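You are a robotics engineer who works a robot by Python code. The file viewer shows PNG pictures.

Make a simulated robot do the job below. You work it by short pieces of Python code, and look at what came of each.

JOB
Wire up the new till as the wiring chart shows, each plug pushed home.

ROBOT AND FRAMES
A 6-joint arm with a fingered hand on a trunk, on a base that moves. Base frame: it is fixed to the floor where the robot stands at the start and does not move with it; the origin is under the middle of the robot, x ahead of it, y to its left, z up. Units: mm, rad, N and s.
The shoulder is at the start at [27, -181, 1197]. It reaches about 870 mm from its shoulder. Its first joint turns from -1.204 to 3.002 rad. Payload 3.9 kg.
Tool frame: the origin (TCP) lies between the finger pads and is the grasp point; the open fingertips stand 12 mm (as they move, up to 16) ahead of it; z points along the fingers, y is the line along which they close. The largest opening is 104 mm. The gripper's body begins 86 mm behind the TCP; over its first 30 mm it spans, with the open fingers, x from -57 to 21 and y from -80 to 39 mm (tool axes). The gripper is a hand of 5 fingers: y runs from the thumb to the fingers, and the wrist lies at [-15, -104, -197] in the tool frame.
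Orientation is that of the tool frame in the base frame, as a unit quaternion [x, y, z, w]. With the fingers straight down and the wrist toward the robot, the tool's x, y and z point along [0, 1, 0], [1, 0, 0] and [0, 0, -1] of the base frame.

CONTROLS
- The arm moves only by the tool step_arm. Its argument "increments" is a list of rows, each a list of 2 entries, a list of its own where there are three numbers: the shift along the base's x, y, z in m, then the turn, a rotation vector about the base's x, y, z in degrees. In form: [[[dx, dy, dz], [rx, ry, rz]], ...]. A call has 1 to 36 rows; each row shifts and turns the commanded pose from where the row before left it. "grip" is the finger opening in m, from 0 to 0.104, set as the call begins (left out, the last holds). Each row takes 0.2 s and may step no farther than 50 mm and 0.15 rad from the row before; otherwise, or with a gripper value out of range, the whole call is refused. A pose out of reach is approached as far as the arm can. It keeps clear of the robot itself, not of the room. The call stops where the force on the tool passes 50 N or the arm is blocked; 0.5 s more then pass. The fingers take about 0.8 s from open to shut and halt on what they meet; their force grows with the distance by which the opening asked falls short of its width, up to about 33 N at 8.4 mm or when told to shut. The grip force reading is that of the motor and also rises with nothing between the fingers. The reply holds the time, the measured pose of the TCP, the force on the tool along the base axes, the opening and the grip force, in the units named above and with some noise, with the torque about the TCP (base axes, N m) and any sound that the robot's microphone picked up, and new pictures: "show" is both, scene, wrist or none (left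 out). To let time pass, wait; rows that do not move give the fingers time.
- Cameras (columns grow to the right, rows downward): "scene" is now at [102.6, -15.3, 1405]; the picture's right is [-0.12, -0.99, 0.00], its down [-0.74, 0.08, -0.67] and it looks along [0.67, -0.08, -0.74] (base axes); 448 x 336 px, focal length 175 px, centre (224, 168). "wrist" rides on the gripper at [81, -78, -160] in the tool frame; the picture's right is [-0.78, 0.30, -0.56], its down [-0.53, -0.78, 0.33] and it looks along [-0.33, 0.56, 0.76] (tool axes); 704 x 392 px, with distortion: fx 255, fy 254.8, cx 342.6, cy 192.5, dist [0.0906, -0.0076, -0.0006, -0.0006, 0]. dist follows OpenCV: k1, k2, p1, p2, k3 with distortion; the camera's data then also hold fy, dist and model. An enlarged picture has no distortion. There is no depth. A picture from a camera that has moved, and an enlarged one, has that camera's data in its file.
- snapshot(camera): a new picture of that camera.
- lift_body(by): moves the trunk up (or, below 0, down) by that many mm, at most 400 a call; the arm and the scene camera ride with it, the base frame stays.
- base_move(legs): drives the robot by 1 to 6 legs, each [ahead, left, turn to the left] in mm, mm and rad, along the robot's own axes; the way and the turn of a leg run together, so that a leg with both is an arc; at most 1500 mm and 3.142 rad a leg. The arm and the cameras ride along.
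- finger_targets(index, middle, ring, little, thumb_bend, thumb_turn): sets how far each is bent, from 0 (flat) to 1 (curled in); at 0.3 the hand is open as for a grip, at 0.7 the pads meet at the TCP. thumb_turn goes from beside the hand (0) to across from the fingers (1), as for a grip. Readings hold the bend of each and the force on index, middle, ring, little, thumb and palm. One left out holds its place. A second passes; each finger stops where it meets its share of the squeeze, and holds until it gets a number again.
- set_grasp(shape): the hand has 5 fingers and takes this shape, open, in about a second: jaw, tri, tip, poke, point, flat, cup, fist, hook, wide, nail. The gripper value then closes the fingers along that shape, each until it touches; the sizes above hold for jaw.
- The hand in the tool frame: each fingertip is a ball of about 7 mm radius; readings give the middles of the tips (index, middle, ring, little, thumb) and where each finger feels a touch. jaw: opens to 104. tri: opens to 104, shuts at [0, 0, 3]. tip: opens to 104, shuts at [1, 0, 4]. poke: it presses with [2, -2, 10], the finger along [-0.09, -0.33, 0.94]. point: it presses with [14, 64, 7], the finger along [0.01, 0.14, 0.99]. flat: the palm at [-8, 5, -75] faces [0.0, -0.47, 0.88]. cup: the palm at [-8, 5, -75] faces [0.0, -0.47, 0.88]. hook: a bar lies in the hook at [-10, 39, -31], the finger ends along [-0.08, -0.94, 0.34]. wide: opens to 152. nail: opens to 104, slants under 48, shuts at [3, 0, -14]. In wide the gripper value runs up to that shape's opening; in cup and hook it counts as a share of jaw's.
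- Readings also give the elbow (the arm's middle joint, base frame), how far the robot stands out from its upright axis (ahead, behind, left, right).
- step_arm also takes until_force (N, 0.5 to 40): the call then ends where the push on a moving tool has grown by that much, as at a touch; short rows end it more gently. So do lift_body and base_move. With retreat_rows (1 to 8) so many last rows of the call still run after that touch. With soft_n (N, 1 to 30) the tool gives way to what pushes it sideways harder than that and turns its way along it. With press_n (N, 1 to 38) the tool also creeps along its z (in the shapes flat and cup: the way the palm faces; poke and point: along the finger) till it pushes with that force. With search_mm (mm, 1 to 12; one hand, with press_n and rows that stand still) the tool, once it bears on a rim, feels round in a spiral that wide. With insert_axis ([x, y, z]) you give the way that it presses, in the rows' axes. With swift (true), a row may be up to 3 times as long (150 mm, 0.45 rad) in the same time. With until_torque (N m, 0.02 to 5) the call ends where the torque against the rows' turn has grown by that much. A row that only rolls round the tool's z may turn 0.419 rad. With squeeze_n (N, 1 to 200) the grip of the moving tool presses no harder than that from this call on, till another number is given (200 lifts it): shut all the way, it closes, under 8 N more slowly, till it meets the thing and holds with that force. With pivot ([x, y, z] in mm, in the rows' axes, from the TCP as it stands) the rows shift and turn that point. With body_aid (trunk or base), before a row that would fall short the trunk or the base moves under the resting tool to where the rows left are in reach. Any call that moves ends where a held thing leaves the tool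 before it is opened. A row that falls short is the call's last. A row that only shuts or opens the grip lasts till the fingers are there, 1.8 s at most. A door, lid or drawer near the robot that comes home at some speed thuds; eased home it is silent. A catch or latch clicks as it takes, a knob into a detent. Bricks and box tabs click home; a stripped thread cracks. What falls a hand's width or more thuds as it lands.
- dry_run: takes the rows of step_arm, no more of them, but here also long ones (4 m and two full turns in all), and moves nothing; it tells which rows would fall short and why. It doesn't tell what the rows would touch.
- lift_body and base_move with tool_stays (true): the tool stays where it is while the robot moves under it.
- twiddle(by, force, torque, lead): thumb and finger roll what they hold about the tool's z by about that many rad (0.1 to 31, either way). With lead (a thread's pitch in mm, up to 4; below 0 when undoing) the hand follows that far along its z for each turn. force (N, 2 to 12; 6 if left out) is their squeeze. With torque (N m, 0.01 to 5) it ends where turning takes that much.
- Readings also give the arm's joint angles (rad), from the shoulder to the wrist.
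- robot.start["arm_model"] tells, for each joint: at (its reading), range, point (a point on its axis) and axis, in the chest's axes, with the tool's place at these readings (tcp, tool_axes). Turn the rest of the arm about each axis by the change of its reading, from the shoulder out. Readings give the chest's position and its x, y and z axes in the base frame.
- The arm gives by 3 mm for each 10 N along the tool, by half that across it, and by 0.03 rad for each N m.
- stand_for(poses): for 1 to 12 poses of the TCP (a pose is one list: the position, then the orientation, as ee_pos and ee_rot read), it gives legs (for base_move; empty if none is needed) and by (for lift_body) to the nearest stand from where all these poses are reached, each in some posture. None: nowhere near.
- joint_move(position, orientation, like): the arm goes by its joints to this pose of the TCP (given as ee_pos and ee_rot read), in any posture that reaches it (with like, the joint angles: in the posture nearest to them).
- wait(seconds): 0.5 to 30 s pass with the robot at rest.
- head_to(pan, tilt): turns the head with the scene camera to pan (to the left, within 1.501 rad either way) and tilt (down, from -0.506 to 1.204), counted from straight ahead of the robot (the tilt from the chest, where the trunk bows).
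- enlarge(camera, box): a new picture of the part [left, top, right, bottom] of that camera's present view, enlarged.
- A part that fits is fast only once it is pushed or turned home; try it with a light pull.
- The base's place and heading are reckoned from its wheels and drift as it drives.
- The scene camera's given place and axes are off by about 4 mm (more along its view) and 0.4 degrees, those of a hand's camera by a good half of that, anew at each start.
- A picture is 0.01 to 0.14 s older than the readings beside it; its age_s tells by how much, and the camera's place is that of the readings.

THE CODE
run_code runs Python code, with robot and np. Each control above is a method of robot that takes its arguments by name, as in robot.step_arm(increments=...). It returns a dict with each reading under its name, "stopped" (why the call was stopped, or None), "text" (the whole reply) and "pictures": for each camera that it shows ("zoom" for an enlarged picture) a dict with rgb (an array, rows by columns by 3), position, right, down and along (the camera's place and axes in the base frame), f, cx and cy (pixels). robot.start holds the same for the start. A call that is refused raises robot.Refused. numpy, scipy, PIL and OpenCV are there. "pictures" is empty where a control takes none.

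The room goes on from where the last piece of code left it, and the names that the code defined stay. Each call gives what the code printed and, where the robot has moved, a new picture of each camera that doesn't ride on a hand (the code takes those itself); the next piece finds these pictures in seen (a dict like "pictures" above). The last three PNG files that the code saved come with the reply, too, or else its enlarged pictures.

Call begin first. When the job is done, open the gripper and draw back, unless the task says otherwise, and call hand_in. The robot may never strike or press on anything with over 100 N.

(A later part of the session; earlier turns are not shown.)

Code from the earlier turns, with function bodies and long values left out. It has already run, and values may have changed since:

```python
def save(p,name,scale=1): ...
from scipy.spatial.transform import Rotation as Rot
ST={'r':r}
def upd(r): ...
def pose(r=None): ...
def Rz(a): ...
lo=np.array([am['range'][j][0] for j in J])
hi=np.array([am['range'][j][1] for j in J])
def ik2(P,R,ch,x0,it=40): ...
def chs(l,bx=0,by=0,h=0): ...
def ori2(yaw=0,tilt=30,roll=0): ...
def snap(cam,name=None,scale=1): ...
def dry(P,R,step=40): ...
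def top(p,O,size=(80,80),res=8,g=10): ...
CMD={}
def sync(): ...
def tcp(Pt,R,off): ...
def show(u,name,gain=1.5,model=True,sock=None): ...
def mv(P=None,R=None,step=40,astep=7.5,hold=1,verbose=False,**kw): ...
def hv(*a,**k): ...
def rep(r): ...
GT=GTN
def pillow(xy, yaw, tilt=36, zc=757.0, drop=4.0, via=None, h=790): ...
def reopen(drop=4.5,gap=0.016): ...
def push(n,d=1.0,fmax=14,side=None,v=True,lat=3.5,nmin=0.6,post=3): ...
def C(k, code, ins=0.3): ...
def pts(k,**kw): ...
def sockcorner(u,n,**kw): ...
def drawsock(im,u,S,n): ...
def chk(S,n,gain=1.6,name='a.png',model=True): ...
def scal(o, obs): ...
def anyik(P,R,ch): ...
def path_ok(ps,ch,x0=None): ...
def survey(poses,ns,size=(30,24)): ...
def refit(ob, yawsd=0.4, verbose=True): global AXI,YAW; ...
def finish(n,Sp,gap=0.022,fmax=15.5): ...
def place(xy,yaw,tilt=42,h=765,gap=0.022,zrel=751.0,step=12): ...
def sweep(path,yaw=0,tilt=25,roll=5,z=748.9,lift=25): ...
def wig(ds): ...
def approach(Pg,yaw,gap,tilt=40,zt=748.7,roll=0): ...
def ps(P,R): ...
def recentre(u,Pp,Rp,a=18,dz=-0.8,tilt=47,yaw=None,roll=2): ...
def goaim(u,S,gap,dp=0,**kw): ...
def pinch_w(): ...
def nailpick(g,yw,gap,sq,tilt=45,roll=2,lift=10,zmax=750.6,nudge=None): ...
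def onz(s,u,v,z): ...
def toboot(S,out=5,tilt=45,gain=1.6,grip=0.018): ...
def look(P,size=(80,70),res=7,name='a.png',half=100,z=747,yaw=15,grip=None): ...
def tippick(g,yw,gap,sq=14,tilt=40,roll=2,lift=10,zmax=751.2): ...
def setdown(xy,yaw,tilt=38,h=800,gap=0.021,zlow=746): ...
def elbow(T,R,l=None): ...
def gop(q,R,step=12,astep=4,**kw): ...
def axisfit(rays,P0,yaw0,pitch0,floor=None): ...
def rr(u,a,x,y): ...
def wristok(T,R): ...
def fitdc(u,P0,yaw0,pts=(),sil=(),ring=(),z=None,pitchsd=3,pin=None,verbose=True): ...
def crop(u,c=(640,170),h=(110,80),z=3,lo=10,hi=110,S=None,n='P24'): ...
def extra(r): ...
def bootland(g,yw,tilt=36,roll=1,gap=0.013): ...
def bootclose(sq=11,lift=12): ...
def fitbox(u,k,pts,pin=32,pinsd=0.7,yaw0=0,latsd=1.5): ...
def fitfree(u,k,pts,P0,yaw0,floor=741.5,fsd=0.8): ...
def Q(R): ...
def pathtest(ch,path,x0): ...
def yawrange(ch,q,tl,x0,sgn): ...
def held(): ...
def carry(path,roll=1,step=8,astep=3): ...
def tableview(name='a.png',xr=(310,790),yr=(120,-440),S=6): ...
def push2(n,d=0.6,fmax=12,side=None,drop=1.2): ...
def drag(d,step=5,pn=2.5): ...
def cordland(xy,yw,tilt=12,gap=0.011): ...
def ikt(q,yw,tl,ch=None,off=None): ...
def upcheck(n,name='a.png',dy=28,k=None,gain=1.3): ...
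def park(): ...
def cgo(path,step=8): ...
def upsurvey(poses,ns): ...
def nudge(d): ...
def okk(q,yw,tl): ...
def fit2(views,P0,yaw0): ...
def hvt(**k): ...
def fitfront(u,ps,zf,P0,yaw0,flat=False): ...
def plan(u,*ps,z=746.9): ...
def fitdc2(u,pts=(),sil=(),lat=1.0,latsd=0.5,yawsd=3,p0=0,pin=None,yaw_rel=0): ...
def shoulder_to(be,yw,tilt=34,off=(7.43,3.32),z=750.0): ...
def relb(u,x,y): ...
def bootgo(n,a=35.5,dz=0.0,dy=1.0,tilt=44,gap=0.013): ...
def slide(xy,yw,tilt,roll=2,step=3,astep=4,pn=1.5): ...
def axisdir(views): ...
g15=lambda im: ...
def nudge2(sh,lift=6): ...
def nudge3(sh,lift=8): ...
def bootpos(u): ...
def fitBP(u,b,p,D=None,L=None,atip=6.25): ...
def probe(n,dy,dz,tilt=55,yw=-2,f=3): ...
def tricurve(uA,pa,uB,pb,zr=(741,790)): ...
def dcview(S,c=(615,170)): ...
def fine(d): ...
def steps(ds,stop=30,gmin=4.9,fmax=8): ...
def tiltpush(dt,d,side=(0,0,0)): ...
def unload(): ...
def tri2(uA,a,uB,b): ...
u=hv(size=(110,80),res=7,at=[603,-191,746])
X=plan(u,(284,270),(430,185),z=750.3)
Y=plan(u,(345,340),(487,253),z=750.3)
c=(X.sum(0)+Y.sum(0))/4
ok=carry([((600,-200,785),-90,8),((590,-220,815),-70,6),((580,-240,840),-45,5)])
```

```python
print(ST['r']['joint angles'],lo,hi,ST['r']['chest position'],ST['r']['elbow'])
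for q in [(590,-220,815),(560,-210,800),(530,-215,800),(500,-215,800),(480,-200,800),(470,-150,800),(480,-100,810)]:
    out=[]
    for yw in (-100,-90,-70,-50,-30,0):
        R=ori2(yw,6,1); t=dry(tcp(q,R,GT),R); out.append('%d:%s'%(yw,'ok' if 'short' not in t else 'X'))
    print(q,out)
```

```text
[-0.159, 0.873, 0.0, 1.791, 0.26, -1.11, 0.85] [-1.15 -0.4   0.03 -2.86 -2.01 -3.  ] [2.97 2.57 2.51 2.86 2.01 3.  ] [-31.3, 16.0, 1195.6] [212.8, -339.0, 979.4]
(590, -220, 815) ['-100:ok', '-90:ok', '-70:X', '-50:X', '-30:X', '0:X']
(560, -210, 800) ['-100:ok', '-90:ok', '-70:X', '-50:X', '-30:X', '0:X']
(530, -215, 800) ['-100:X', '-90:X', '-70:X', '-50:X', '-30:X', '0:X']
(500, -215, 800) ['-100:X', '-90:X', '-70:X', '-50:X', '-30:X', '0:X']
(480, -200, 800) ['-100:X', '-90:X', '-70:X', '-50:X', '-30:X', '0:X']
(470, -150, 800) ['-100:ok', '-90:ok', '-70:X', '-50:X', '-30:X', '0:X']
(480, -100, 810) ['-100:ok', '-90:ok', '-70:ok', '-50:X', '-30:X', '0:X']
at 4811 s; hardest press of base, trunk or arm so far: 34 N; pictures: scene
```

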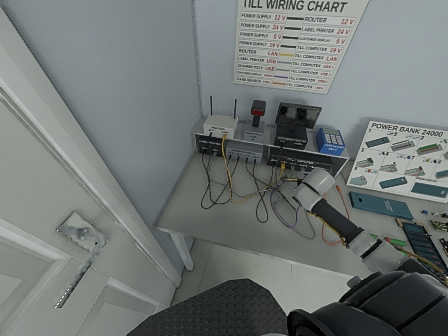

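```python
def pathik(path,ch,x0=None,n=6,v=True):
    x=np.delete(np.array(ST['r']['joint angles']),2) if x0 is None else x0
    P0,R0=pose(); x,e,el=ik2(P0,R0,ch,x,200); out=[(e,x.copy(),el)]
    for q,yw,tl in path:
        R=ori2(yw,tl,1); T=tcp(q,R,GT); rv=Rot.from_matrix(R@R0.T).as_rotvec(); em=0
        for k in range(1,n+1):
            x,e,el=ik2(P0+(T-P0)*k/n,Rot.from_rotvec(rv*k/n).as_matrix()@R0,ch,x,60); em=max(em,e)
        P0,R0=T,R; out.append((em,x.copy(),el))
    if v:
        for (e,x,el),p in zip(out,[None]+list(path)): print(p,'e%.0f'%e,x.round(2),el.round())
    return out
ch=(np.array(ST['r']['chest position']),np.array(ST['r']['chest axes']).T)
path=[((590,-220,815),-70,6),((560,-235,830),-45,5),((520,-240,830),-20,5),((490,-180,840),0,5),((500,-100,840),15,5),((550,0,820),25,8),((575,40,790),30,8)]
o=pathik(path,ch)
for b in [(-128,-28,0.23),(-100,0,0.35),(-128,-28,0.1),(-150,-50,0.3)]:
    print(b); o=pathik(path,chs(0,b[0],b[1],np.degrees(b[2])))
```

```text
None e0 [-0.16  0.87  1.77  0.27 -1.1   0.84] [ 217. -336.  980.]
((590, -220, 815), -70, 6) e77 [-0.45  1.26  1.89  0.77 -0.69  0.64] [ 296. -378. 1177.]
((560, -235, 830), -45, 5) e175 [-0.67  1.68  1.93  1.49 -0.17 -0.05] [ 253. -382. 1080.]
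((520, -240, 830), -20, 5) e144 [-0.53  1.62  1.56  2.36 -0.57 -1.27] [ 338. -338. 1232.]
((490, -180, 840), 0, 5) e58 [-0.5   1.71  1.77  2.36 -0.56 -1.4 ] [ 346. -322. 1258.]
((500, -100, 840), 15, 5) e111 [-0.82  2.21  1.61  2.86 -0.65 -2.17] [ 384. -246. 1295.]
((550, 0, 820), 25, 8) e259 [-1.12  2.57  1.15  2.86 -0.98 -2.33] [ 420. -121. 1270.]
((575, 40, 790), 30, 8) e311 [-1.15  2.57  0.99  2.86 -1.05 -2.31] [ 422. -120. 1262.]
(-128, -28, 0.23)
None e0 [ 0.8   0.11  0.85 -0.17 -0.96  0.19] [ 185. -178.  975.]
((590, -220, 815), -70, 6) e0 [ 0.76  0.24  1.06  0.26 -1.1  -0.28] [ 180. -223.  970.]
((560, -235, 830), -45, 5) e0 [ 0.74  0.38  1.16  0.68 -1.29 -0.74] [ 177. -269.  976.]
((520, -240, 830), -20, 5) e0 [ 0.73  0.45  1.16  0.94 -1.51 -1.13] [ 175. -293.  983.]
((490, -180, 840), 0, 5) e0 [ 0.75  0.36  1.22  0.95 -1.72 -1.32] [ 180. -261.  978.]
((500, -100, 840), 15, 5) e0 [ 0.94  0.17  0.94  0.8  -1.78 -1.57] [ 215. -192. 1012.]
((550, 0, 820), 25, 8) e45 [ 1.28  0.    0.24  0.66 -1.48 -1.89] [ 223. -133. 1037.]
((575, 40, 790), 30, 8) e86 [ 1.26 -0.05  0.24  0.62 -1.43 -1.92] [ 214. -118. 1029.]
(-100, 0, 0.35)
None e0 [ 0.55  0.31  1.22 -0.   -1.1   0.25] [ 186. -199.  934.]
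((590, -220, 815), -70, 6) e0 [ 0.49  0.49  1.37  0.44 -1.15 -0.13] [ 180. -258.  946.]
((560, -235, 830), -45, 5) e0 [ 0.44  0.68  1.44  0.92 -1.22 -0.56] [ 173. -316.  970.]
((520, -240, 830), -20, 5) e0 [ 0.42  0.78  1.42  1.25 -1.37 -0.99] [ 170. -343.  988.]
((490, -180, 840), 0, 5) e0 [ 0.47  0.67  1.5   1.26 -1.6  -1.18] [ 180. -312.  973.]
((500, -100, 840), 15, 5) e0 [ 0.67  0.42  1.34  1.06 -1.82 -1.39] [ 219. -221.  967.]
((550, 0, 820), 25, 8) e0 [ 1.04  0.17  0.69  0.78 -1.67 -1.76] [ 276. -117. 1039.]
((575, 40, 790), 30, 8) e40 [ 1.09  0.1   0.53  0.7  -1.61 -1.88] [ 302.  -81. 1129.]
(-128, -28, 0.1)
None e0 [ 0.95 -0.03  0.59 -0.26 -0.84  0.18] [ 189. -170. 1011.]
((590, -220, 815), -70, 6) e0 [ 0.89  0.08  0.86  0.18 -1.03 -0.36] [ 181. -207.  997.]
((560, -235, 830), -45, 5) e0 [ 0.88  0.2   0.97  0.57 -1.27 -0.85] [ 179. -247.  998.]
((520, -240, 830), -20, 5) e0 [ 0.89  0.27  0.97  0.79 -1.51 -1.25] [ 179. -268. 1004.]
((490, -180, 840), 0, 5) e0 [ 0.89  0.17  1.03  0.8  -1.73 -1.44] [ 182. -237. 1000.]
((500, -100, 840), 15, 5) e0 [ 1.12  0.01  0.62  0.68 -1.69 -1.7 ] [ 218. -181. 1060.]
((550, 0, 820), 25, 8) e65 [ 1.3  -0.12  0.23  0.61 -1.45 -1.87] [ 202. -135. 1042.]
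((575, 40, 790), 30, 8) e107 [ 1.27 -0.16  0.23  0.57 -1.4  -1.89] [ 193. -122. 1034.]
(-150, -50, 0.3)
None e0 [ 0.85  0.15  0.75 -0.18 -0.92  0.25] [ 185. -188.  988.]
((590, -220, 815), -70, 6) e0 [ 0.79  0.28  1.    0.26 -1.07 -0.24] [ 178. -234.  979.]
((560, -235, 830), -45, 5) e0 [ 0.75  0.41  1.11  0.68 -1.26 -0.71] [ 175. -280.  983.]
((520, -240, 830), -20, 5) e0 [ 0.74  0.49  1.12  0.95 -1.47 -1.12] [ 173. -304.  990.]
((490, -180, 840), 0, 5) e0 [ 0.77  0.39  1.17  0.96 -1.68 -1.31] [ 179. -272.  986.]
((500, -100, 840), 15, 5) e0 [ 0.99  0.21  0.83  0.81 -1.72 -1.58] [ 215. -200. 1029.]
((550, 0, 820), 25, 8) e56 [ 1.29  0.05  0.23  0.67 -1.46 -1.87] [ 213. -144. 1040.]
((575, 40, 790), 30, 8) e98 [ 1.27 -0.    0.23  0.63 -1.42 -1.91] [ 204. -130. 1032.]
at 4811 s; hardest press of base, trunk or arm so far: 34 N; pictures: none, as the robot has not moved
```

```python
def bgo(x,y,h,**kw):
    bx,by,bh=ST['r']['robot x, y, heading']; th=h-bh; d=(Rz(-np.degrees(bh))@[x-bx,y-by,0])[:2]
    V=np.eye(2) if abs(th)<1e-4 else np.array([[np.sin(th),-(1-np.cos(th))],[1-np.cos(th),np.sin(th)]])/th
    a,l=np.linalg.solve(V,d); r=upd(robot.base_move(legs=[[float(a),float(l),float(th)]],**kw)); sync(); print(r['stopped'],r['robot x, y, heading'],r['ee_pos'],r['wrist_force']); return r
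path2=path+[((700,30,900),-2,45),((743,30,896),-2,45)]
for b in [(6,17,0.43),(-20,10,0.38),(-20,10,0.3),(-50,10,0.35),(0,10,0.3)]:
    print(b); o=pathik(path2,chs(0,b[0],b[1],np.degrees(b[2])))
```

```text
(6, 17, 0.43)
None e0 [ 0.05  0.55  1.78  0.11 -1.23  0.54] [ 202. -285.  916.]
((590, -220, 815), -70, 6) e0 [-0.16  0.94  1.9   0.55 -0.96  0.43] [ 204. -386. 1002.]
((560, -235, 830), -45, 5) e37 [-0.49  1.44  1.95  1.19 -0.45  0.02] [ 292. -412. 1210.]
((520, -240, 830), -20, 5) e56 [-0.6   1.77  1.75  2.51 -0.4  -1.35] [ 325. -380. 1257.]
((490, -180, 840), 0, 5) e15 [-0.6   1.88  1.89  2.58 -0.45 -1.56] [ 316. -387. 1260.]
((500, -100, 840), 15, 5) e0 [ 0.13  0.84  1.93  1.45 -1.48 -1.09] [ 249. -344.  982.]
((550, 0, 820), 25, 8) e0 [ 0.48  0.35  1.63  1.05 -1.81 -1.35] [ 292. -179.  926.]
((575, 40, 790), 30, 8) e0 [ 0.62  0.22  1.33  0.9  -1.8  -1.56] [ 315. -121.  940.]
((700, 30, 900), -2, 45) e0 [ 0.53  0.24  1.64  0.55 -1.17 -1.33] [ 295. -136.  925.]
((743, 30, 896), -2, 45) e0 [ 0.66  0.24  1.43  0.6  -1.11 -1.41] [ 326. -125.  949.]
(-20, 10, 0.38)
None e0 [ 0.22  0.42  1.64  0.05 -1.23  0.39] [ 194. -246.  905.]
((590, -220, 815), -70, 6) e0 [ 0.11  0.7   1.77  0.52 -1.13  0.16] [ 189. -332.  947.]
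((560, -235, 830), -45, 5) e0 [-0.06  1.04  1.83  1.09 -0.91 -0.23] [ 186. -411. 1029.]
((520, -240, 830), -20, 5) e0 [-0.16  1.25  1.8   1.62 -0.87 -0.82] [ 194. -438. 1090.]
((490, -180, 840), 0, 5) e0 [ 0.02  1.05  1.88  1.56 -1.22 -1.01] [ 200. -408. 1033.]
((500, -100, 840), 15, 5) e0 [ 0.33  0.62  1.79  1.3  -1.7  -1.16] [ 236. -293.  947.]
((550, 0, 820), 25, 8) e0 [ 0.62  0.25  1.43  0.94 -1.84 -1.46] [ 283. -152.  941.]
((575, 40, 790), 30, 8) e0 [ 0.78  0.14  1.08  0.8  -1.77 -1.68] [ 310. -104.  971.]
((700, 30, 900), -2, 45) e0 [ 0.66  0.15  1.46  0.53 -1.15 -1.43] [ 285. -118.  944.]
((743, 30, 896), -2, 45) e0 [ 0.8   0.16  1.21  0.58 -1.06 -1.52] [ 317. -110.  977.]
(-20, 10, 0.3)
None e0 [ 0.32  0.29  1.57 -0.01 -1.23  0.27] [ 192. -215.  899.]
((590, -220, 815), -70, 6) e0 [ 0.25  0.53  1.71  0.44 -1.22 -0.  ] [ 187. -292.  923.]
((560, -235, 830), -45, 5) e0 [ 0.16  0.8   1.77  0.98 -1.15 -0.38] [ 178. -368.  972.]
((520, -240, 830), -20, 5) e0 [ 0.1   0.95  1.76  1.39 -1.19 -0.85] [ 175. -403. 1009.]
((490, -180, 840), 0, 5) e0 [ 0.21  0.8   1.83  1.39 -1.48 -1.04] [ 189. -365.  976.]
((500, -100, 840), 15, 5) e0 [ 0.43  0.45  1.73  1.16 -1.83 -1.22] [ 231. -255.  932.]
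((550, 0, 820), 25, 8) e0 [ 0.69  0.13  1.34  0.83 -1.87 -1.53] [ 279. -133.  950.]
((575, 40, 790), 30, 8) e0 [ 0.86  0.04  0.94  0.72 -1.75 -1.74] [310. -93. 989.]
((700, 30, 900), -2, 45) e0 [ 0.72  0.04  1.38  0.49 -1.15 -1.5 ] [ 280. -103.  955.]
((743, 30, 896), -2, 45) e0 [ 0.87  0.06  1.1   0.55 -1.05 -1.58] [ 313. -100.  991.]
(-50, 10, 0.35)
None e0 [ 0.36  0.36  1.48  0.03 -1.19  0.3 ] [ 190. -220.  911.]
((590, -220, 815), -70, 6) e0 [ 0.28  0.58  1.62  0.48 -1.17  0.  ] [ 184. -293.  936.]
((560, -235, 830), -45, 5) e0 [ 0.19  0.83  1.68  1.02 -1.12 -0.41] [ 176. -363.  982.]
((520, -240, 830), -20, 5) e0 [ 0.14  0.97  1.66  1.42 -1.19 -0.88] [ 173. -393. 1015.]
((490, -180, 840), 0, 5) e0 [ 0.24  0.84  1.73  1.42 -1.46 -1.07] [ 186. -360.  986.]
((500, -100, 840), 15, 5) e0 [ 0.48  0.51  1.62  1.19 -1.79 -1.25] [ 227. -255.  946.]
((550, 0, 820), 25, 8) e0 [ 0.76  0.2   1.2   0.87 -1.82 -1.57] [ 277. -134.  968.]
((575, 40, 790), 30, 8) e0 [ 0.99  0.11  0.7   0.75 -1.66 -1.82] [ 313.  -89. 1023.]
((700, 30, 900), -2, 45) e0 [ 0.78  0.12  1.26  0.55 -1.1  -1.51] [ 276. -108.  971.]
((743, 30, 896), -2, 45) e0 [ 0.96  0.13  0.93  0.61 -0.98 -1.63] [ 311.  -99. 1016.]
(0, 10, 0.3)
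None e0 [ 0.26  0.3   1.66 -0.02 -1.25  0.29] [ 194. -222.  894.]
((590, -220, 815), -70, 6) e0 [ 0.17  0.56  1.8   0.45 -1.21  0.05] [ 189. -306.  923.]
((560, -235, 830), -45, 5) e0 [ 0.06  0.87  1.85  1.   -1.09 -0.31] [ 181. -389.  984.]
((520, -240, 830), -20, 5) e0 [-0.01  1.05  1.84  1.44 -1.08 -0.8 ] [ 181. -425. 1032.]
((490, -180, 840), 0, 5) e0 [ 0.12  0.87  1.91  1.43 -1.4  -1.  ] [ 193. -386.  988.]
((500, -100, 840), 15, 5) e0 [ 0.37  0.48  1.82  1.19 -1.81 -1.17] [ 235. -268.  927.]
((550, 0, 820), 25, 8) e0 [ 0.62  0.13  1.45  0.84 -1.89 -1.49] [ 282. -137.  936.]
((575, 40, 790), 30, 8) e0 [ 0.77  0.03  1.11  0.73 -1.8  -1.69] [310. -97. 966.]
((700, 30, 900), -2, 45) e0 [ 0.66  0.03  1.48  0.47 -1.19 -1.47] [ 284. -103.  942.]
((743, 30, 896), -2, 45) e0 [ 0.8   0.05  1.24  0.52 -1.1  -1.54] [ 317. -102.  972.]
at 4811 s; hardest press of base, trunk or arm so far: 34 N; pictures: none, as the robot has not moved
```

```python
P0,R0=pose(); r=bgo(-20,10,0.31,tool_stays=True); rep(r); print(pose()[0]-P0, r['joint angles'],r['elbow'],r['chest position'])
r=upd(robot.head_to(pan=-0.2,tilt=0.742)); sync()
tableview('b.png')
```

```text
None [-20.5, 10.4, 0.318] [603.1, -203.2, 771.5] [-0.1, -0.2, -0.6]
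pos [603.1, -203.2, 771.5] F [-0.1, -0.2, -0.6] gap 11.9 ff [3.6, 0.0, 0.0, 0.0, 3.5] mid [ 601.29 -198.45  784.98] touch: [[3.1, 7.6, -13.9], -, -, -, [2.5, -7.4, -15.0]] 
[1.2 0.8 0. ] [0.302, 0.316, 0.0, 1.607, -0.012, -1.243, 0.29] [191.2, -219.3, 892.5] [-31.1, 3.5, 1196.2]
at 4814 s; hardest press of base, trunk or arm so far: 34 N; pictures: scene, b.png
```

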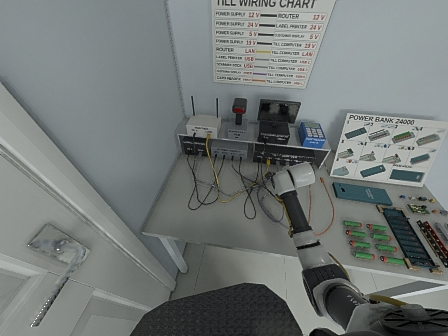

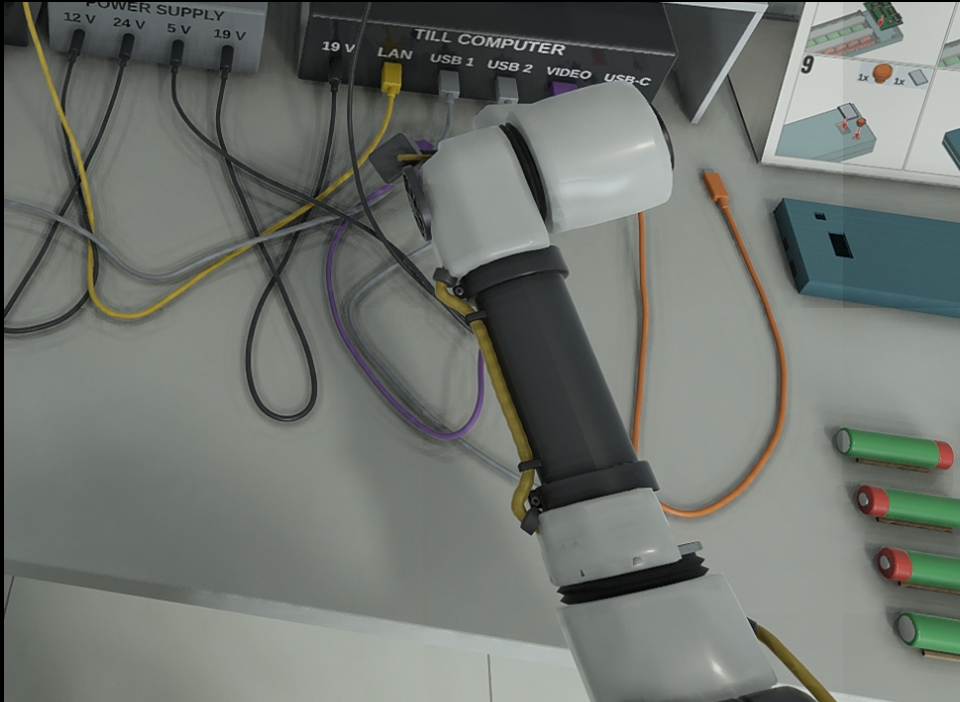

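```python
ok=carry([((585,-222,805),-72,6),((555,-238,815),-50,5),((520,-245,820),-30,5)]); print(ok)
p=snap('wrist','c.png',2)
```

```text
(585, -222, 805) -72 gap 11.9 3.5 3.4 [-0.3, 0.0, 0.3] 
(555, -238, 815) -50 gap 11.9 3.5 3.4 [-0.3, 0.1, -0.8] 
(520, -245, 820) -30 gap 11.9 3.6 3.3 [-0.5, -0.5, -0.4] 
True
at 4821 s; hardest press of base, trunk or arm so far: 34 N; pictures: scene, c.png
```

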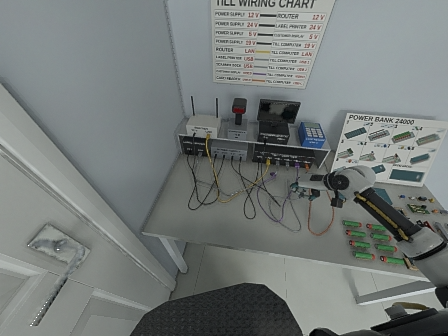

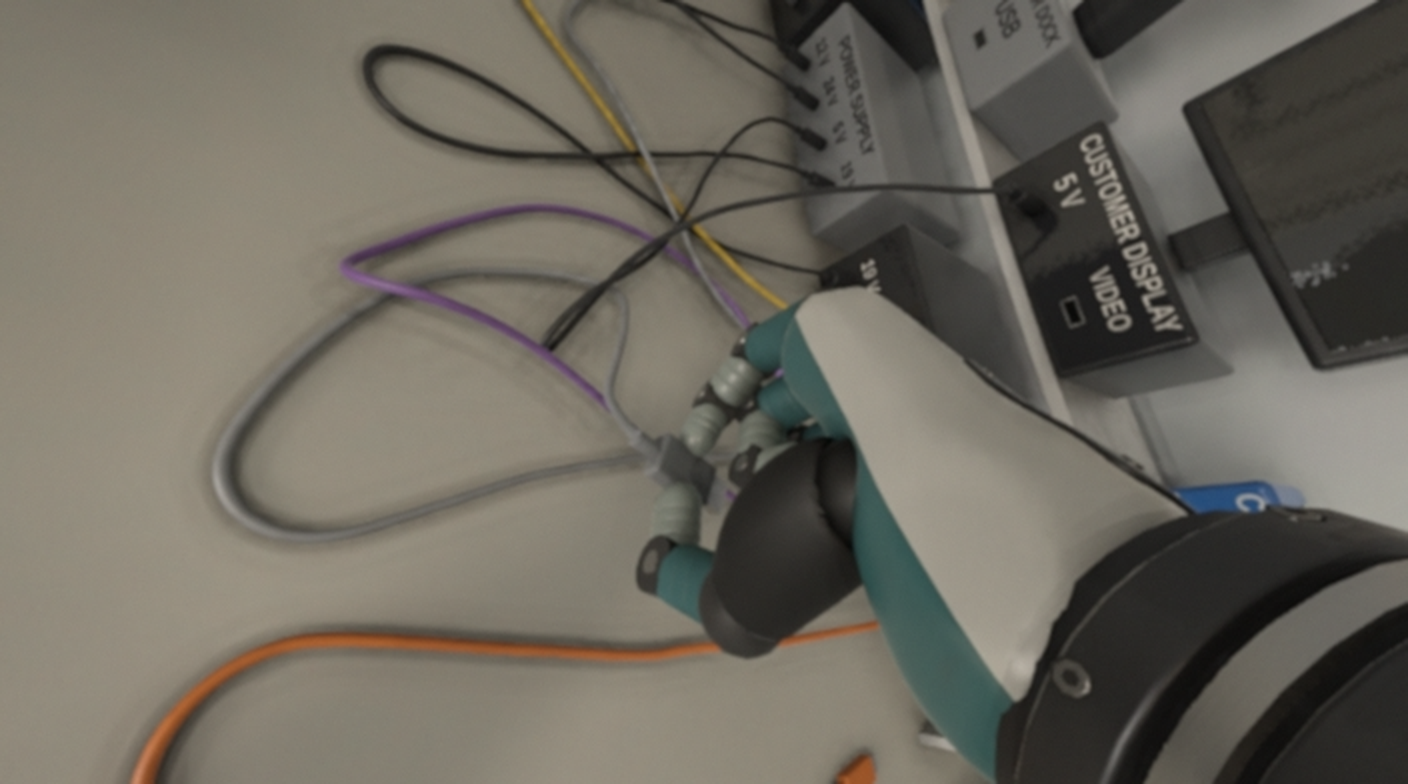

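```python
ok=carry([((480,-240,840),-20,5),((450,-225,860),-10,5)]); print(ok)
p=snap('wrist','c.png',2); tableview('b.png')
```

```text
(480, -240, 840) -20 gap 11.9 3.4 3.3 [-0.4, -0.2, 0.7] 
STOP (450, -225, 860) would fall short: row 2 (row 2: the arm can't take that pose from this posture; short by 19.0 mm and 0.087 rad; another posture of the arm reaches the last pose; with body_aid the robot looks for a place from which the rows are in reach)
False
at 4823 s; hardest press of base, trunk or arm so far: 34 N; pictures: scene, c.png, b.png
```

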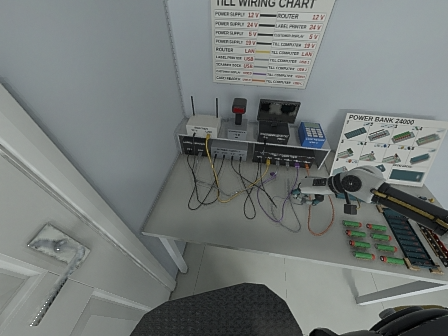

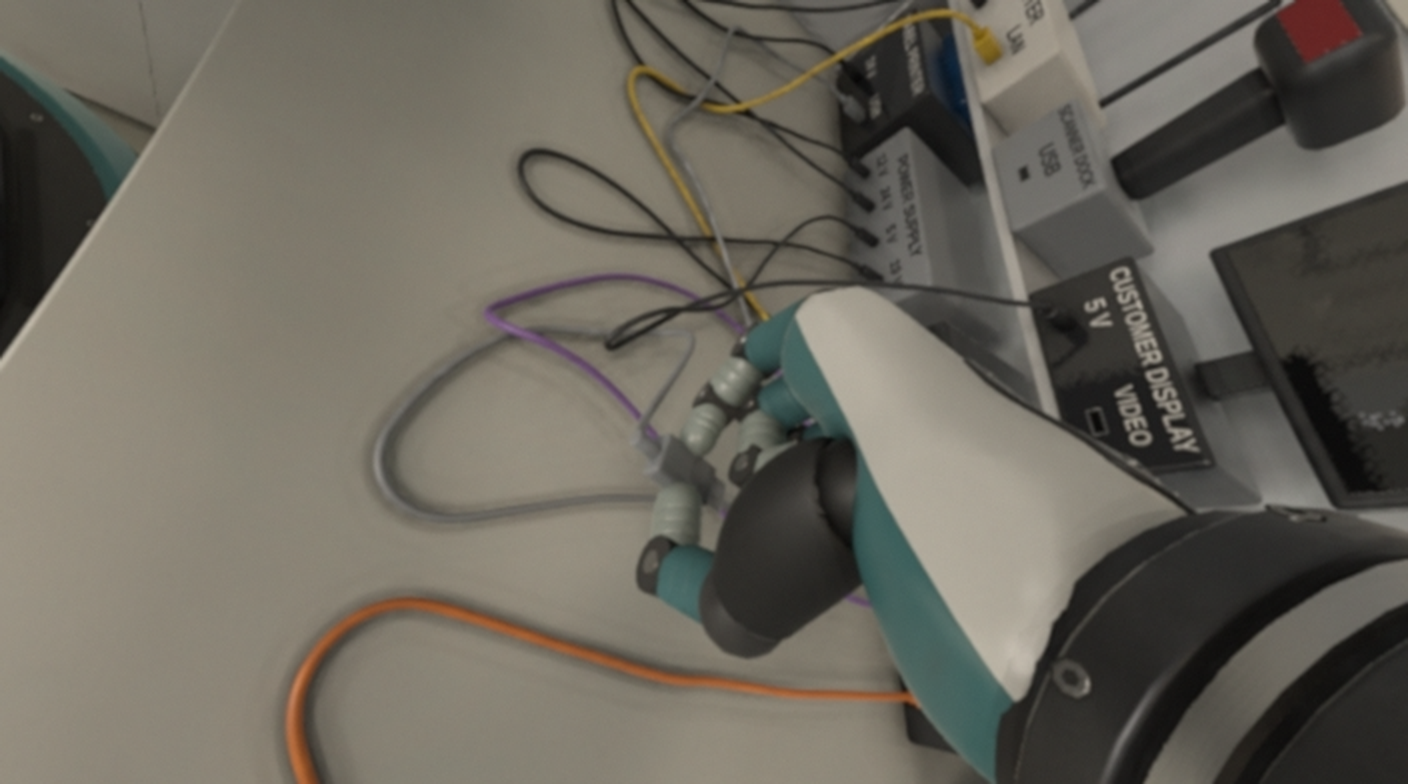

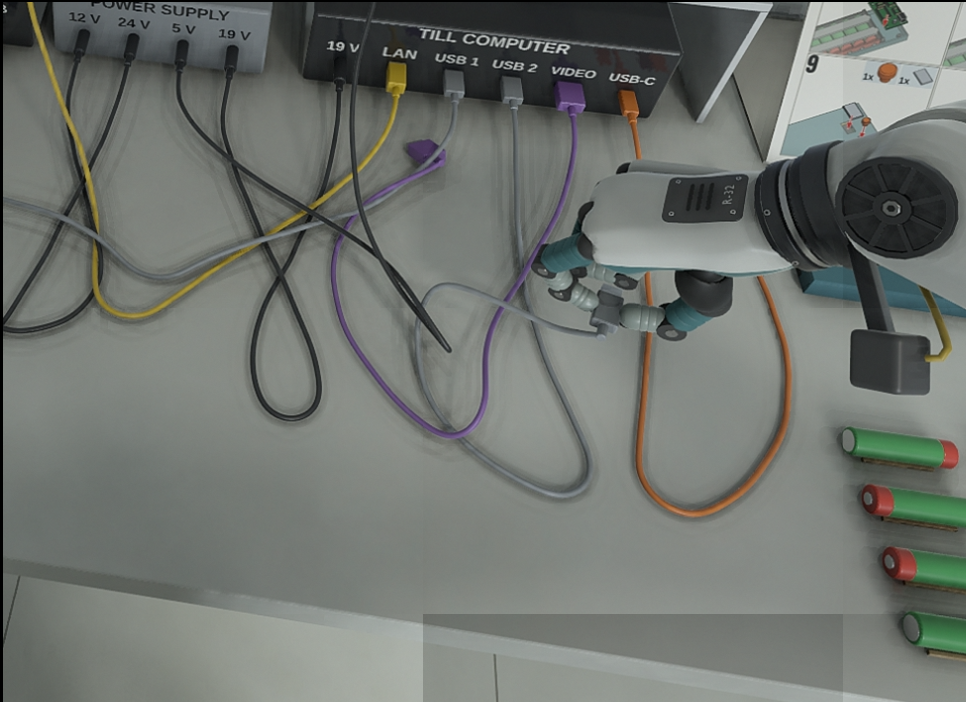

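```python
r=upd(robot.base_move(legs=[[-80.0,0.0,0.0]])); sync(); print(r['stopped'],r['robot x, y, heading']); rep(r)
p=snap('wrist','c.png',2); tableview('b.png')
```

```text
None [-97.5, -11.5, 0.319]
pos [407.0, -264.3, 827.9] F [0.4, 0.4, 0.7] gap 11.9 ff [3.4, 0.0, 0.1, 0.0, 3.3] mid [ 402.57 -264.56  841.6 ] touch: [[3.5, 7.8, -14.3], -, -, -, [2.9, -8.4, -14.6]]
at 4825 s; hardest press of base, trunk or arm so far: 34 N; pictures: scene, c.png, b.png
```

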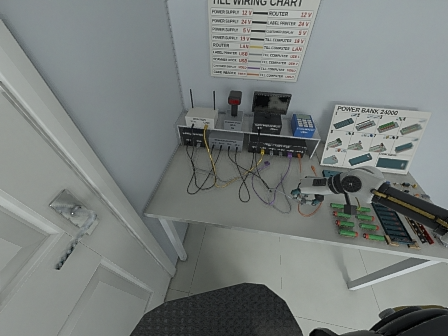

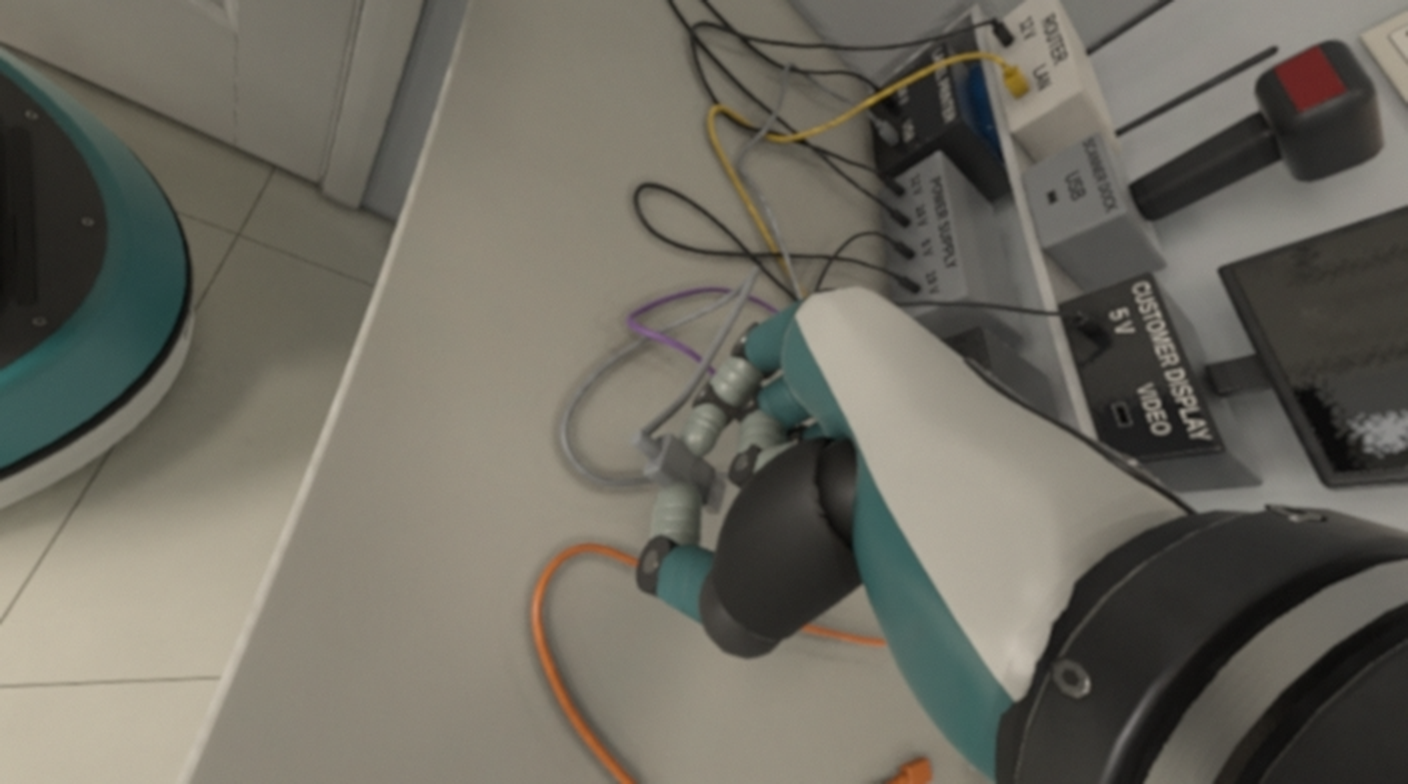

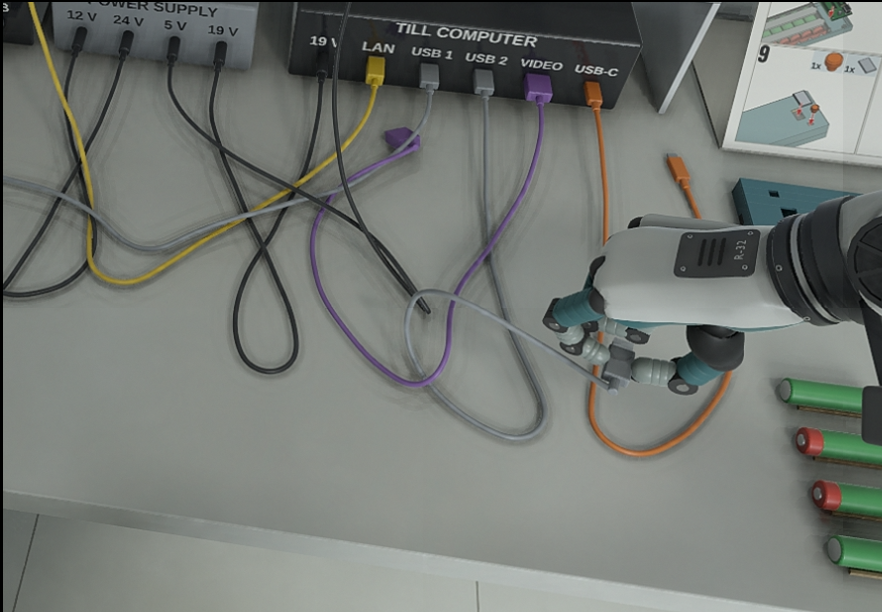

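```python
ok=carry([((440,-225,870),-15,5),((470,-160,885),-5,5),((480,-90,875),5,5),((490,-30,850),15,6)]); print(ok)
p=snap('wrist','c.png',2); tableview('b.png')
```

```text
(440, -225, 870) -15 gap 11.9 3.3 3.4 [0.6, 0.3, 0.5] 
(470, -160, 885) -5 gap 11.9 3.3 3.3 [-0.2, 0.0, -0.6] 
(480, -90, 875) 5 gap 11.9 3.3 3.3 [0.1, -1.1, 0.6] 
(490, -30, 850) 15 gap 11.9 3.3 3.2 [-0.2, 0.6, 0.7] 
True
at 4834 s; hardest press of base, trunk or arm so far: 34 N; pictures: scene, c.png, b.png
```

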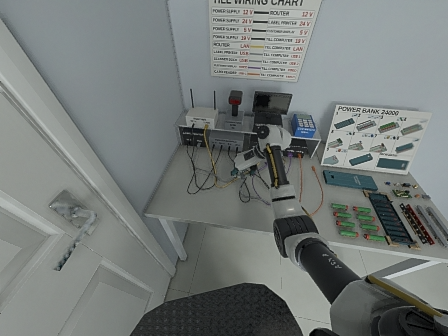

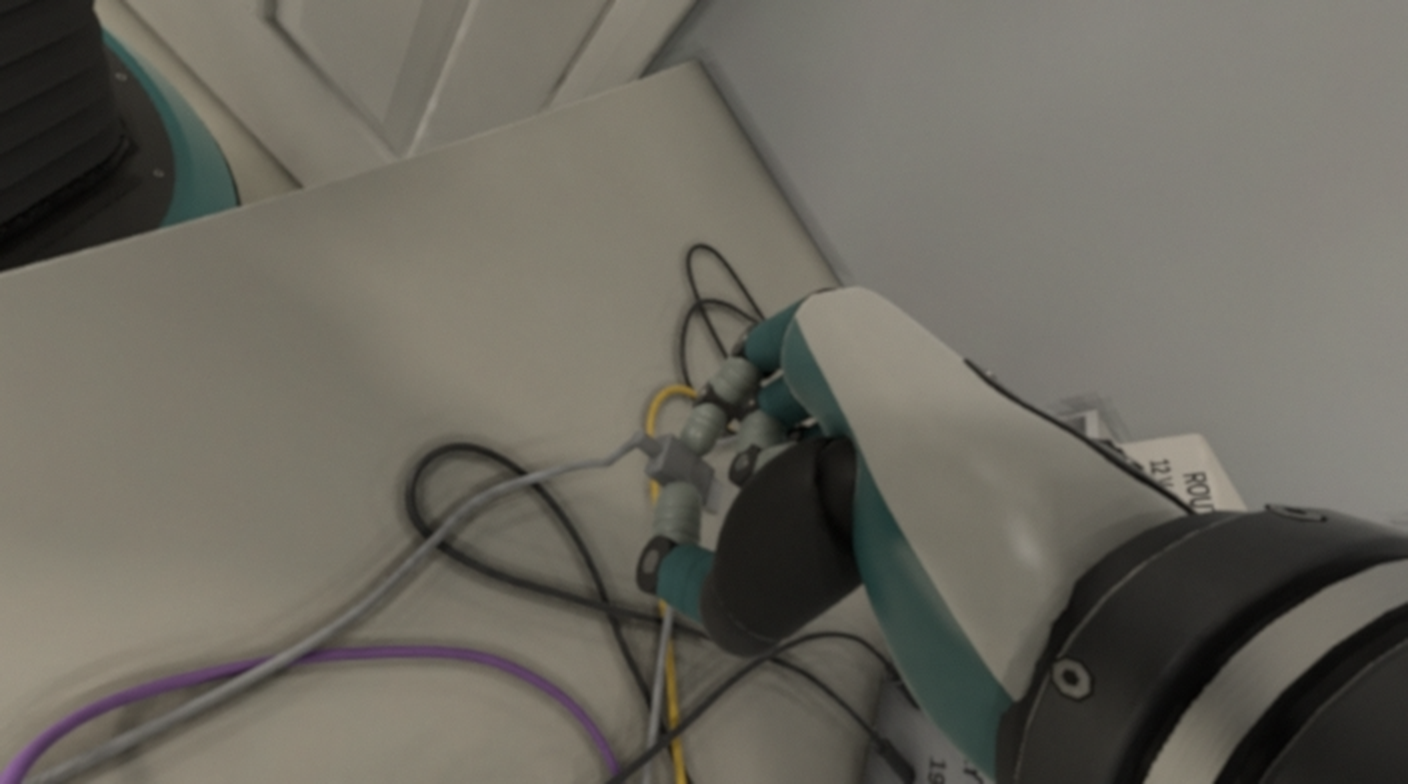

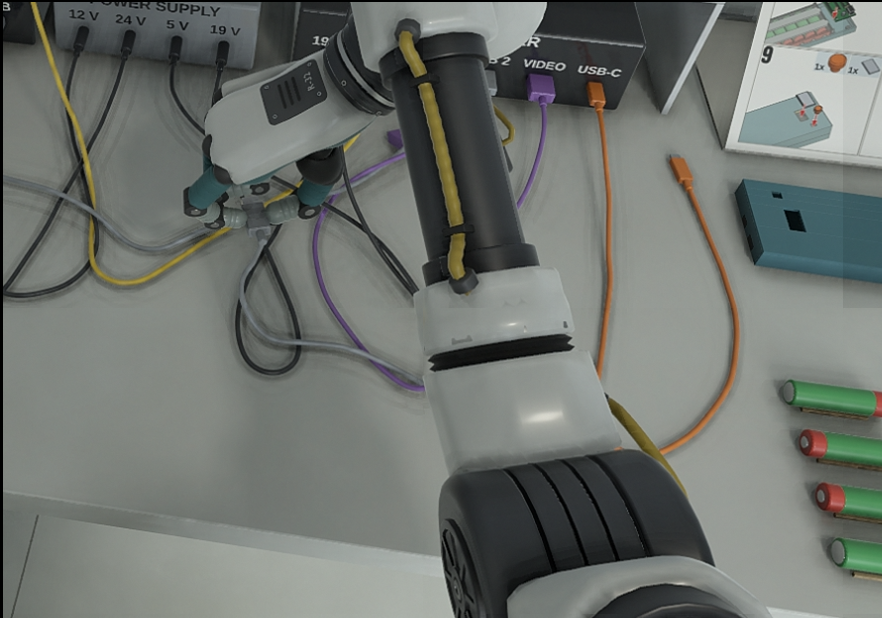

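```python
r=upd(robot.base_move(legs=[[85.0,0.0,0.0]])); sync(); print(r['stopped'],r['robot x, y, heading']); rep(r)
ok=carry([((580,35,820),20,8),((585,45,795),22,10)]); print(ok)
p=snap('wrist','c.png',2); tableview('b.png')
u=hv(size=(130,100),res=7,at=[570,40,748],half=110); show(u,'a.png',model=False)
```

```text
None [-21.9, 13.8, 0.318]
pos [573.9, -2.0, 835.4] F [0.5, -0.2, 0.1] gap 11.9 ff [3.2, 0.0, 0.0, 0.1, 3.3] mid [570.24  -4.8  849.05] touch: [[3.1, 7.0, -14.5], -, -, -, [2.9, -9.2, -14.8]] 
(580, 35, 820) 20 gap 11.9 3.1 3.4 [0.1, -0.3, -0.6] 
(585, 45, 795) 22 gap 11.9 3.3 3.3 [-0.6, -0.2, 0.9] 
True
at 4839 s; hardest press of base, trunk or arm so far: 34 N; pictures: scene, c.png, b.png, a.png
```

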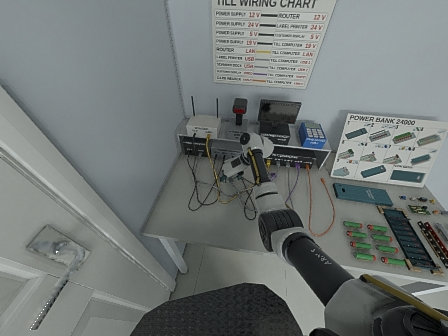

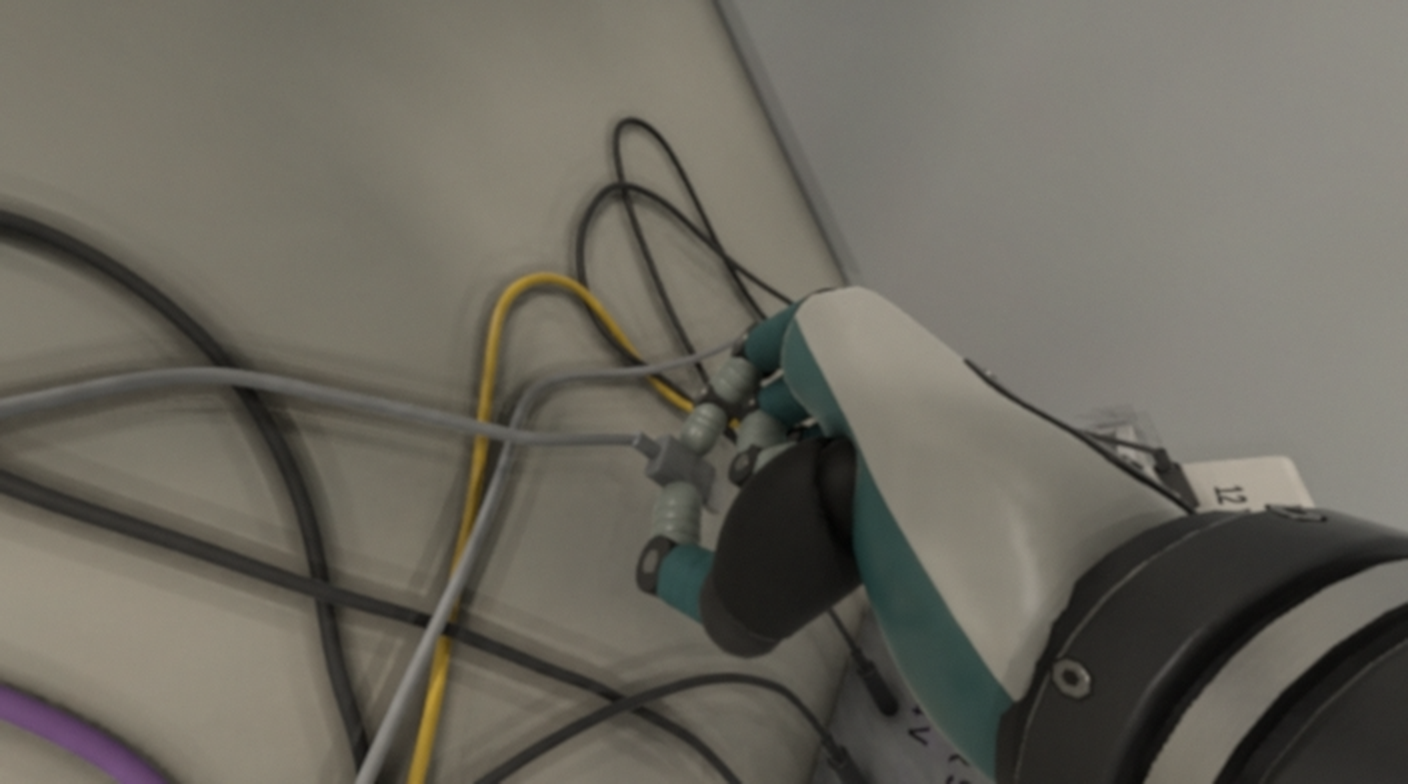

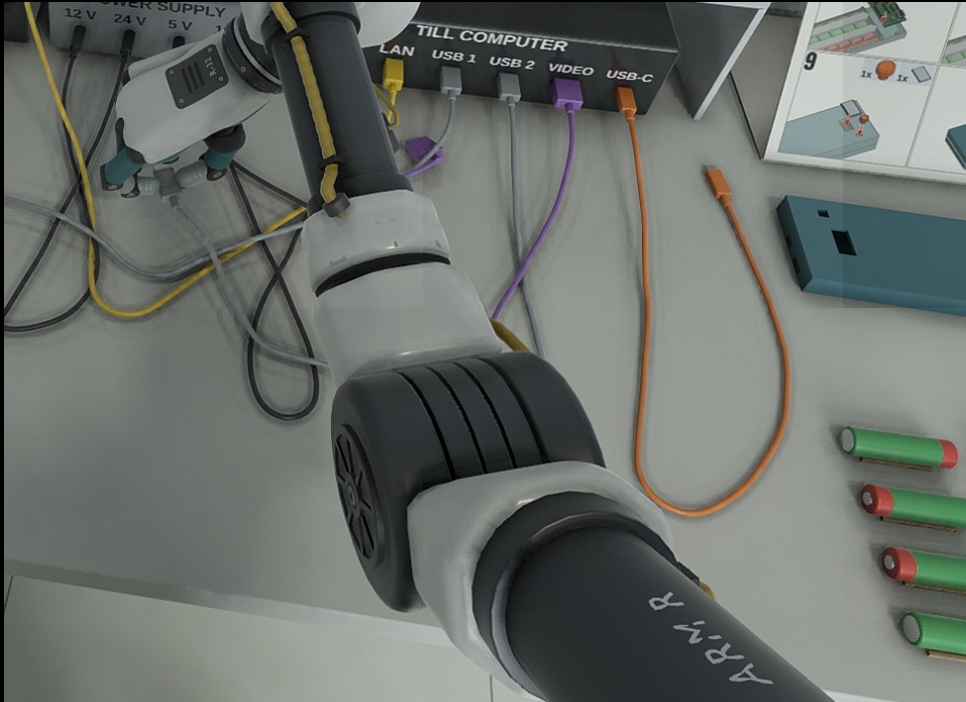

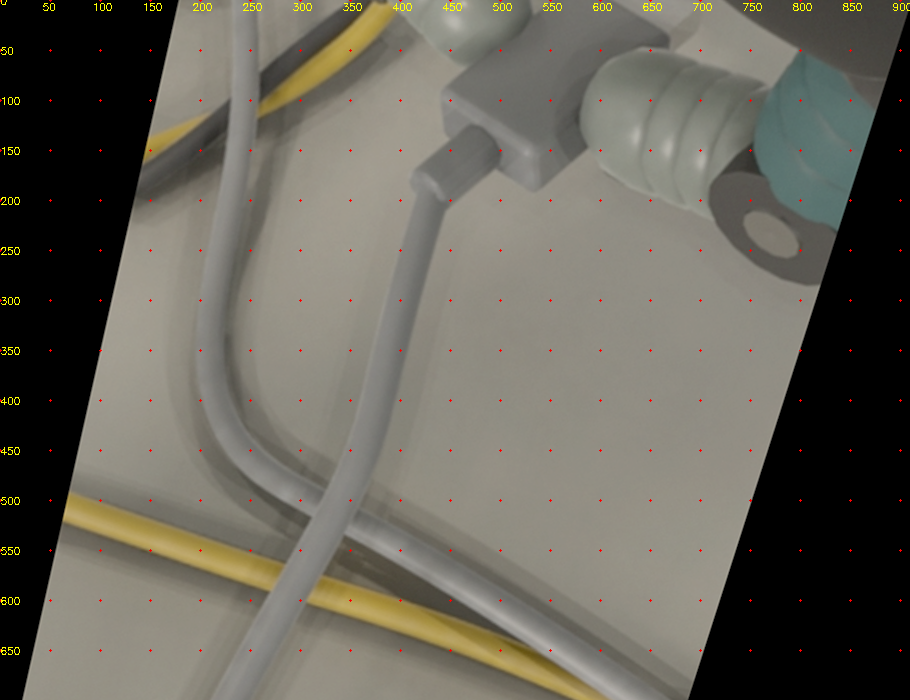

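```python
uA=u
ok=carry([((585,75,800),22,10)])
uB=hv(size=(130,100),res=7,at=[570,40,748],half=110); show(uB,'a.png',model=False)
X=plan(uA,(243,20),(235,170),(215,300),(215,380),(235,440),(290,490),(400,550),(500,610),(600,670),z=743.8)
im=top(uB['src'],[575,45,744],(130,110),7); save(dict(rgb=im),'b.png')
```

```text
(585, 75, 800) 22 gap 11.9 3.2 3.3 [0.3, 0.3, 0.6] 
[[566.4, 119.5, 743.8], [553.7, 88.3, 743.8], [542.3, 65.5, 743.8], [537.5, 52.1, 743.8], [536.7, 41.4, 743.8], [540.9, 30.8, 743.8], [551.1, 16.2, 743.8], [559.5, 2.8, 743.8], [567.6, -10.0, 743.8]] yaw -89.5 len 129.5
at 4841 s; hardest press of base, trunk or arm so far: 34 N; pictures: scene, a.png, b.png
```

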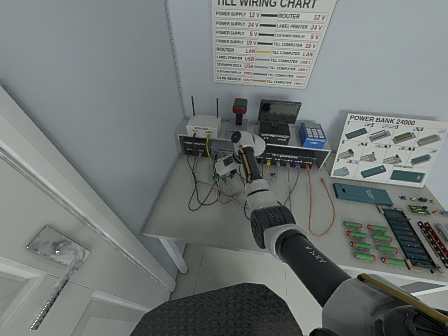

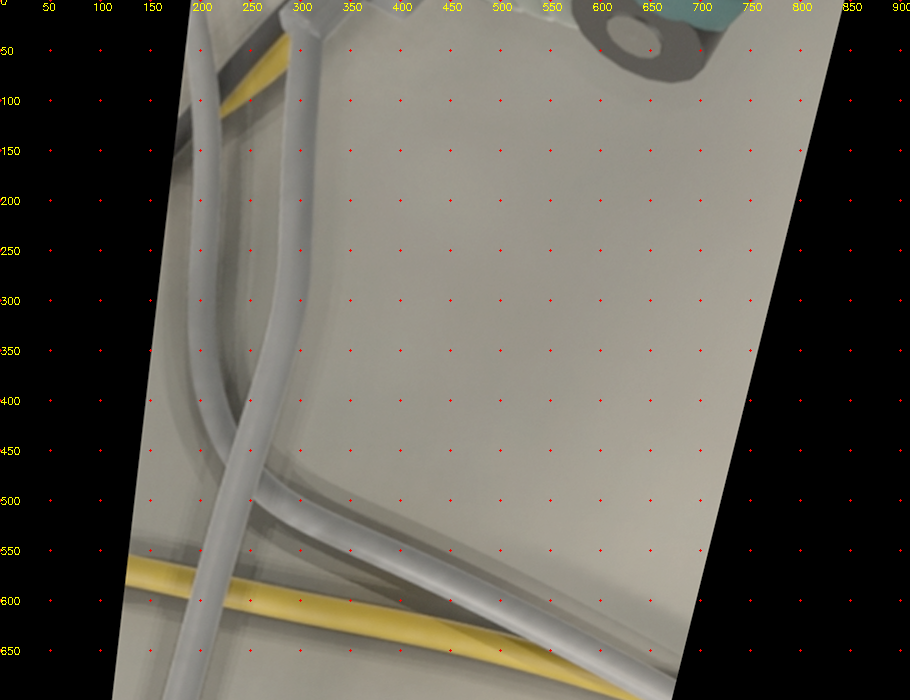

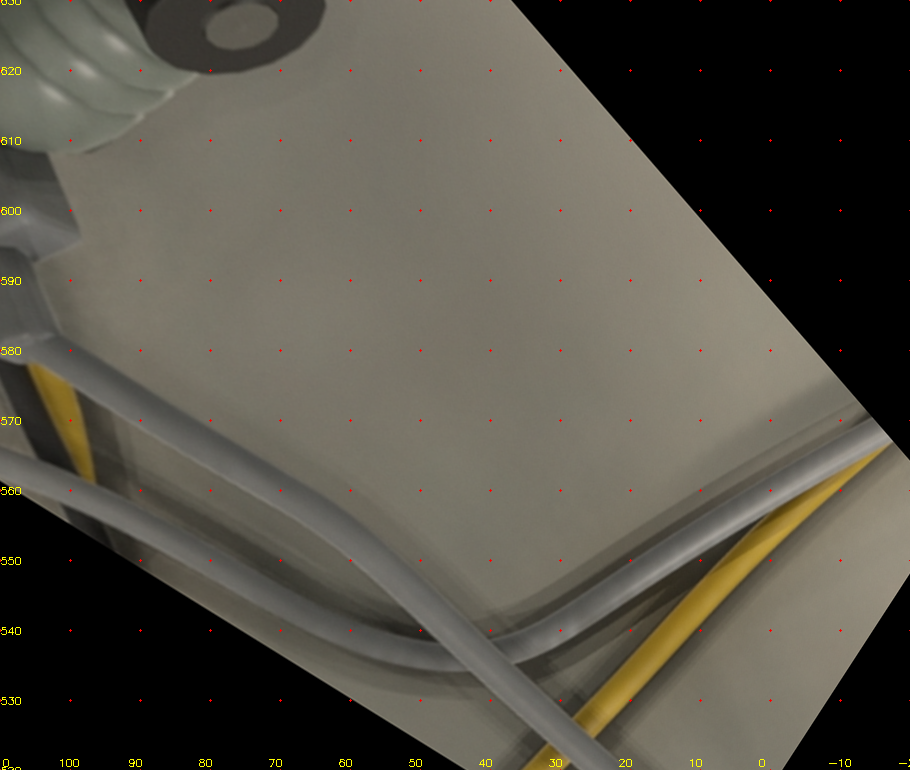

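```python
ok=carry([((562,42,775),28,10),((557,36.5,758),28,10)])
r=mv(tcp([557,36.5,751],CMD['R'],GT),step=2,until_force=2); rep(r)
u=hv(size=(80,60),res=10); show(u,'a.png',model=False)
```

```text
(562, 42, 775) 28 gap 11.9 3.2 3.2 [-0.1, -0.1, -0.1] 
(557, 36.5, 758) 28 gap 11.9 3.3 3.2 [0.3, -0.5, 0.5] 
pos [561.0, 40.5, 736.5] F [0.0, 0.6, 0.2] gap 11.9 ff [3.4, 0.0, 0.1, 0.1, 3.3] mid [557.24  36.54 749.83] touch: [[2.8, 6.8, -14.0], -, -, -, [2.0, -9.7, -14.7]]
at 4846 s; hardest press of base, trunk or arm so far: 34 N; pictures: scene, a.png
```

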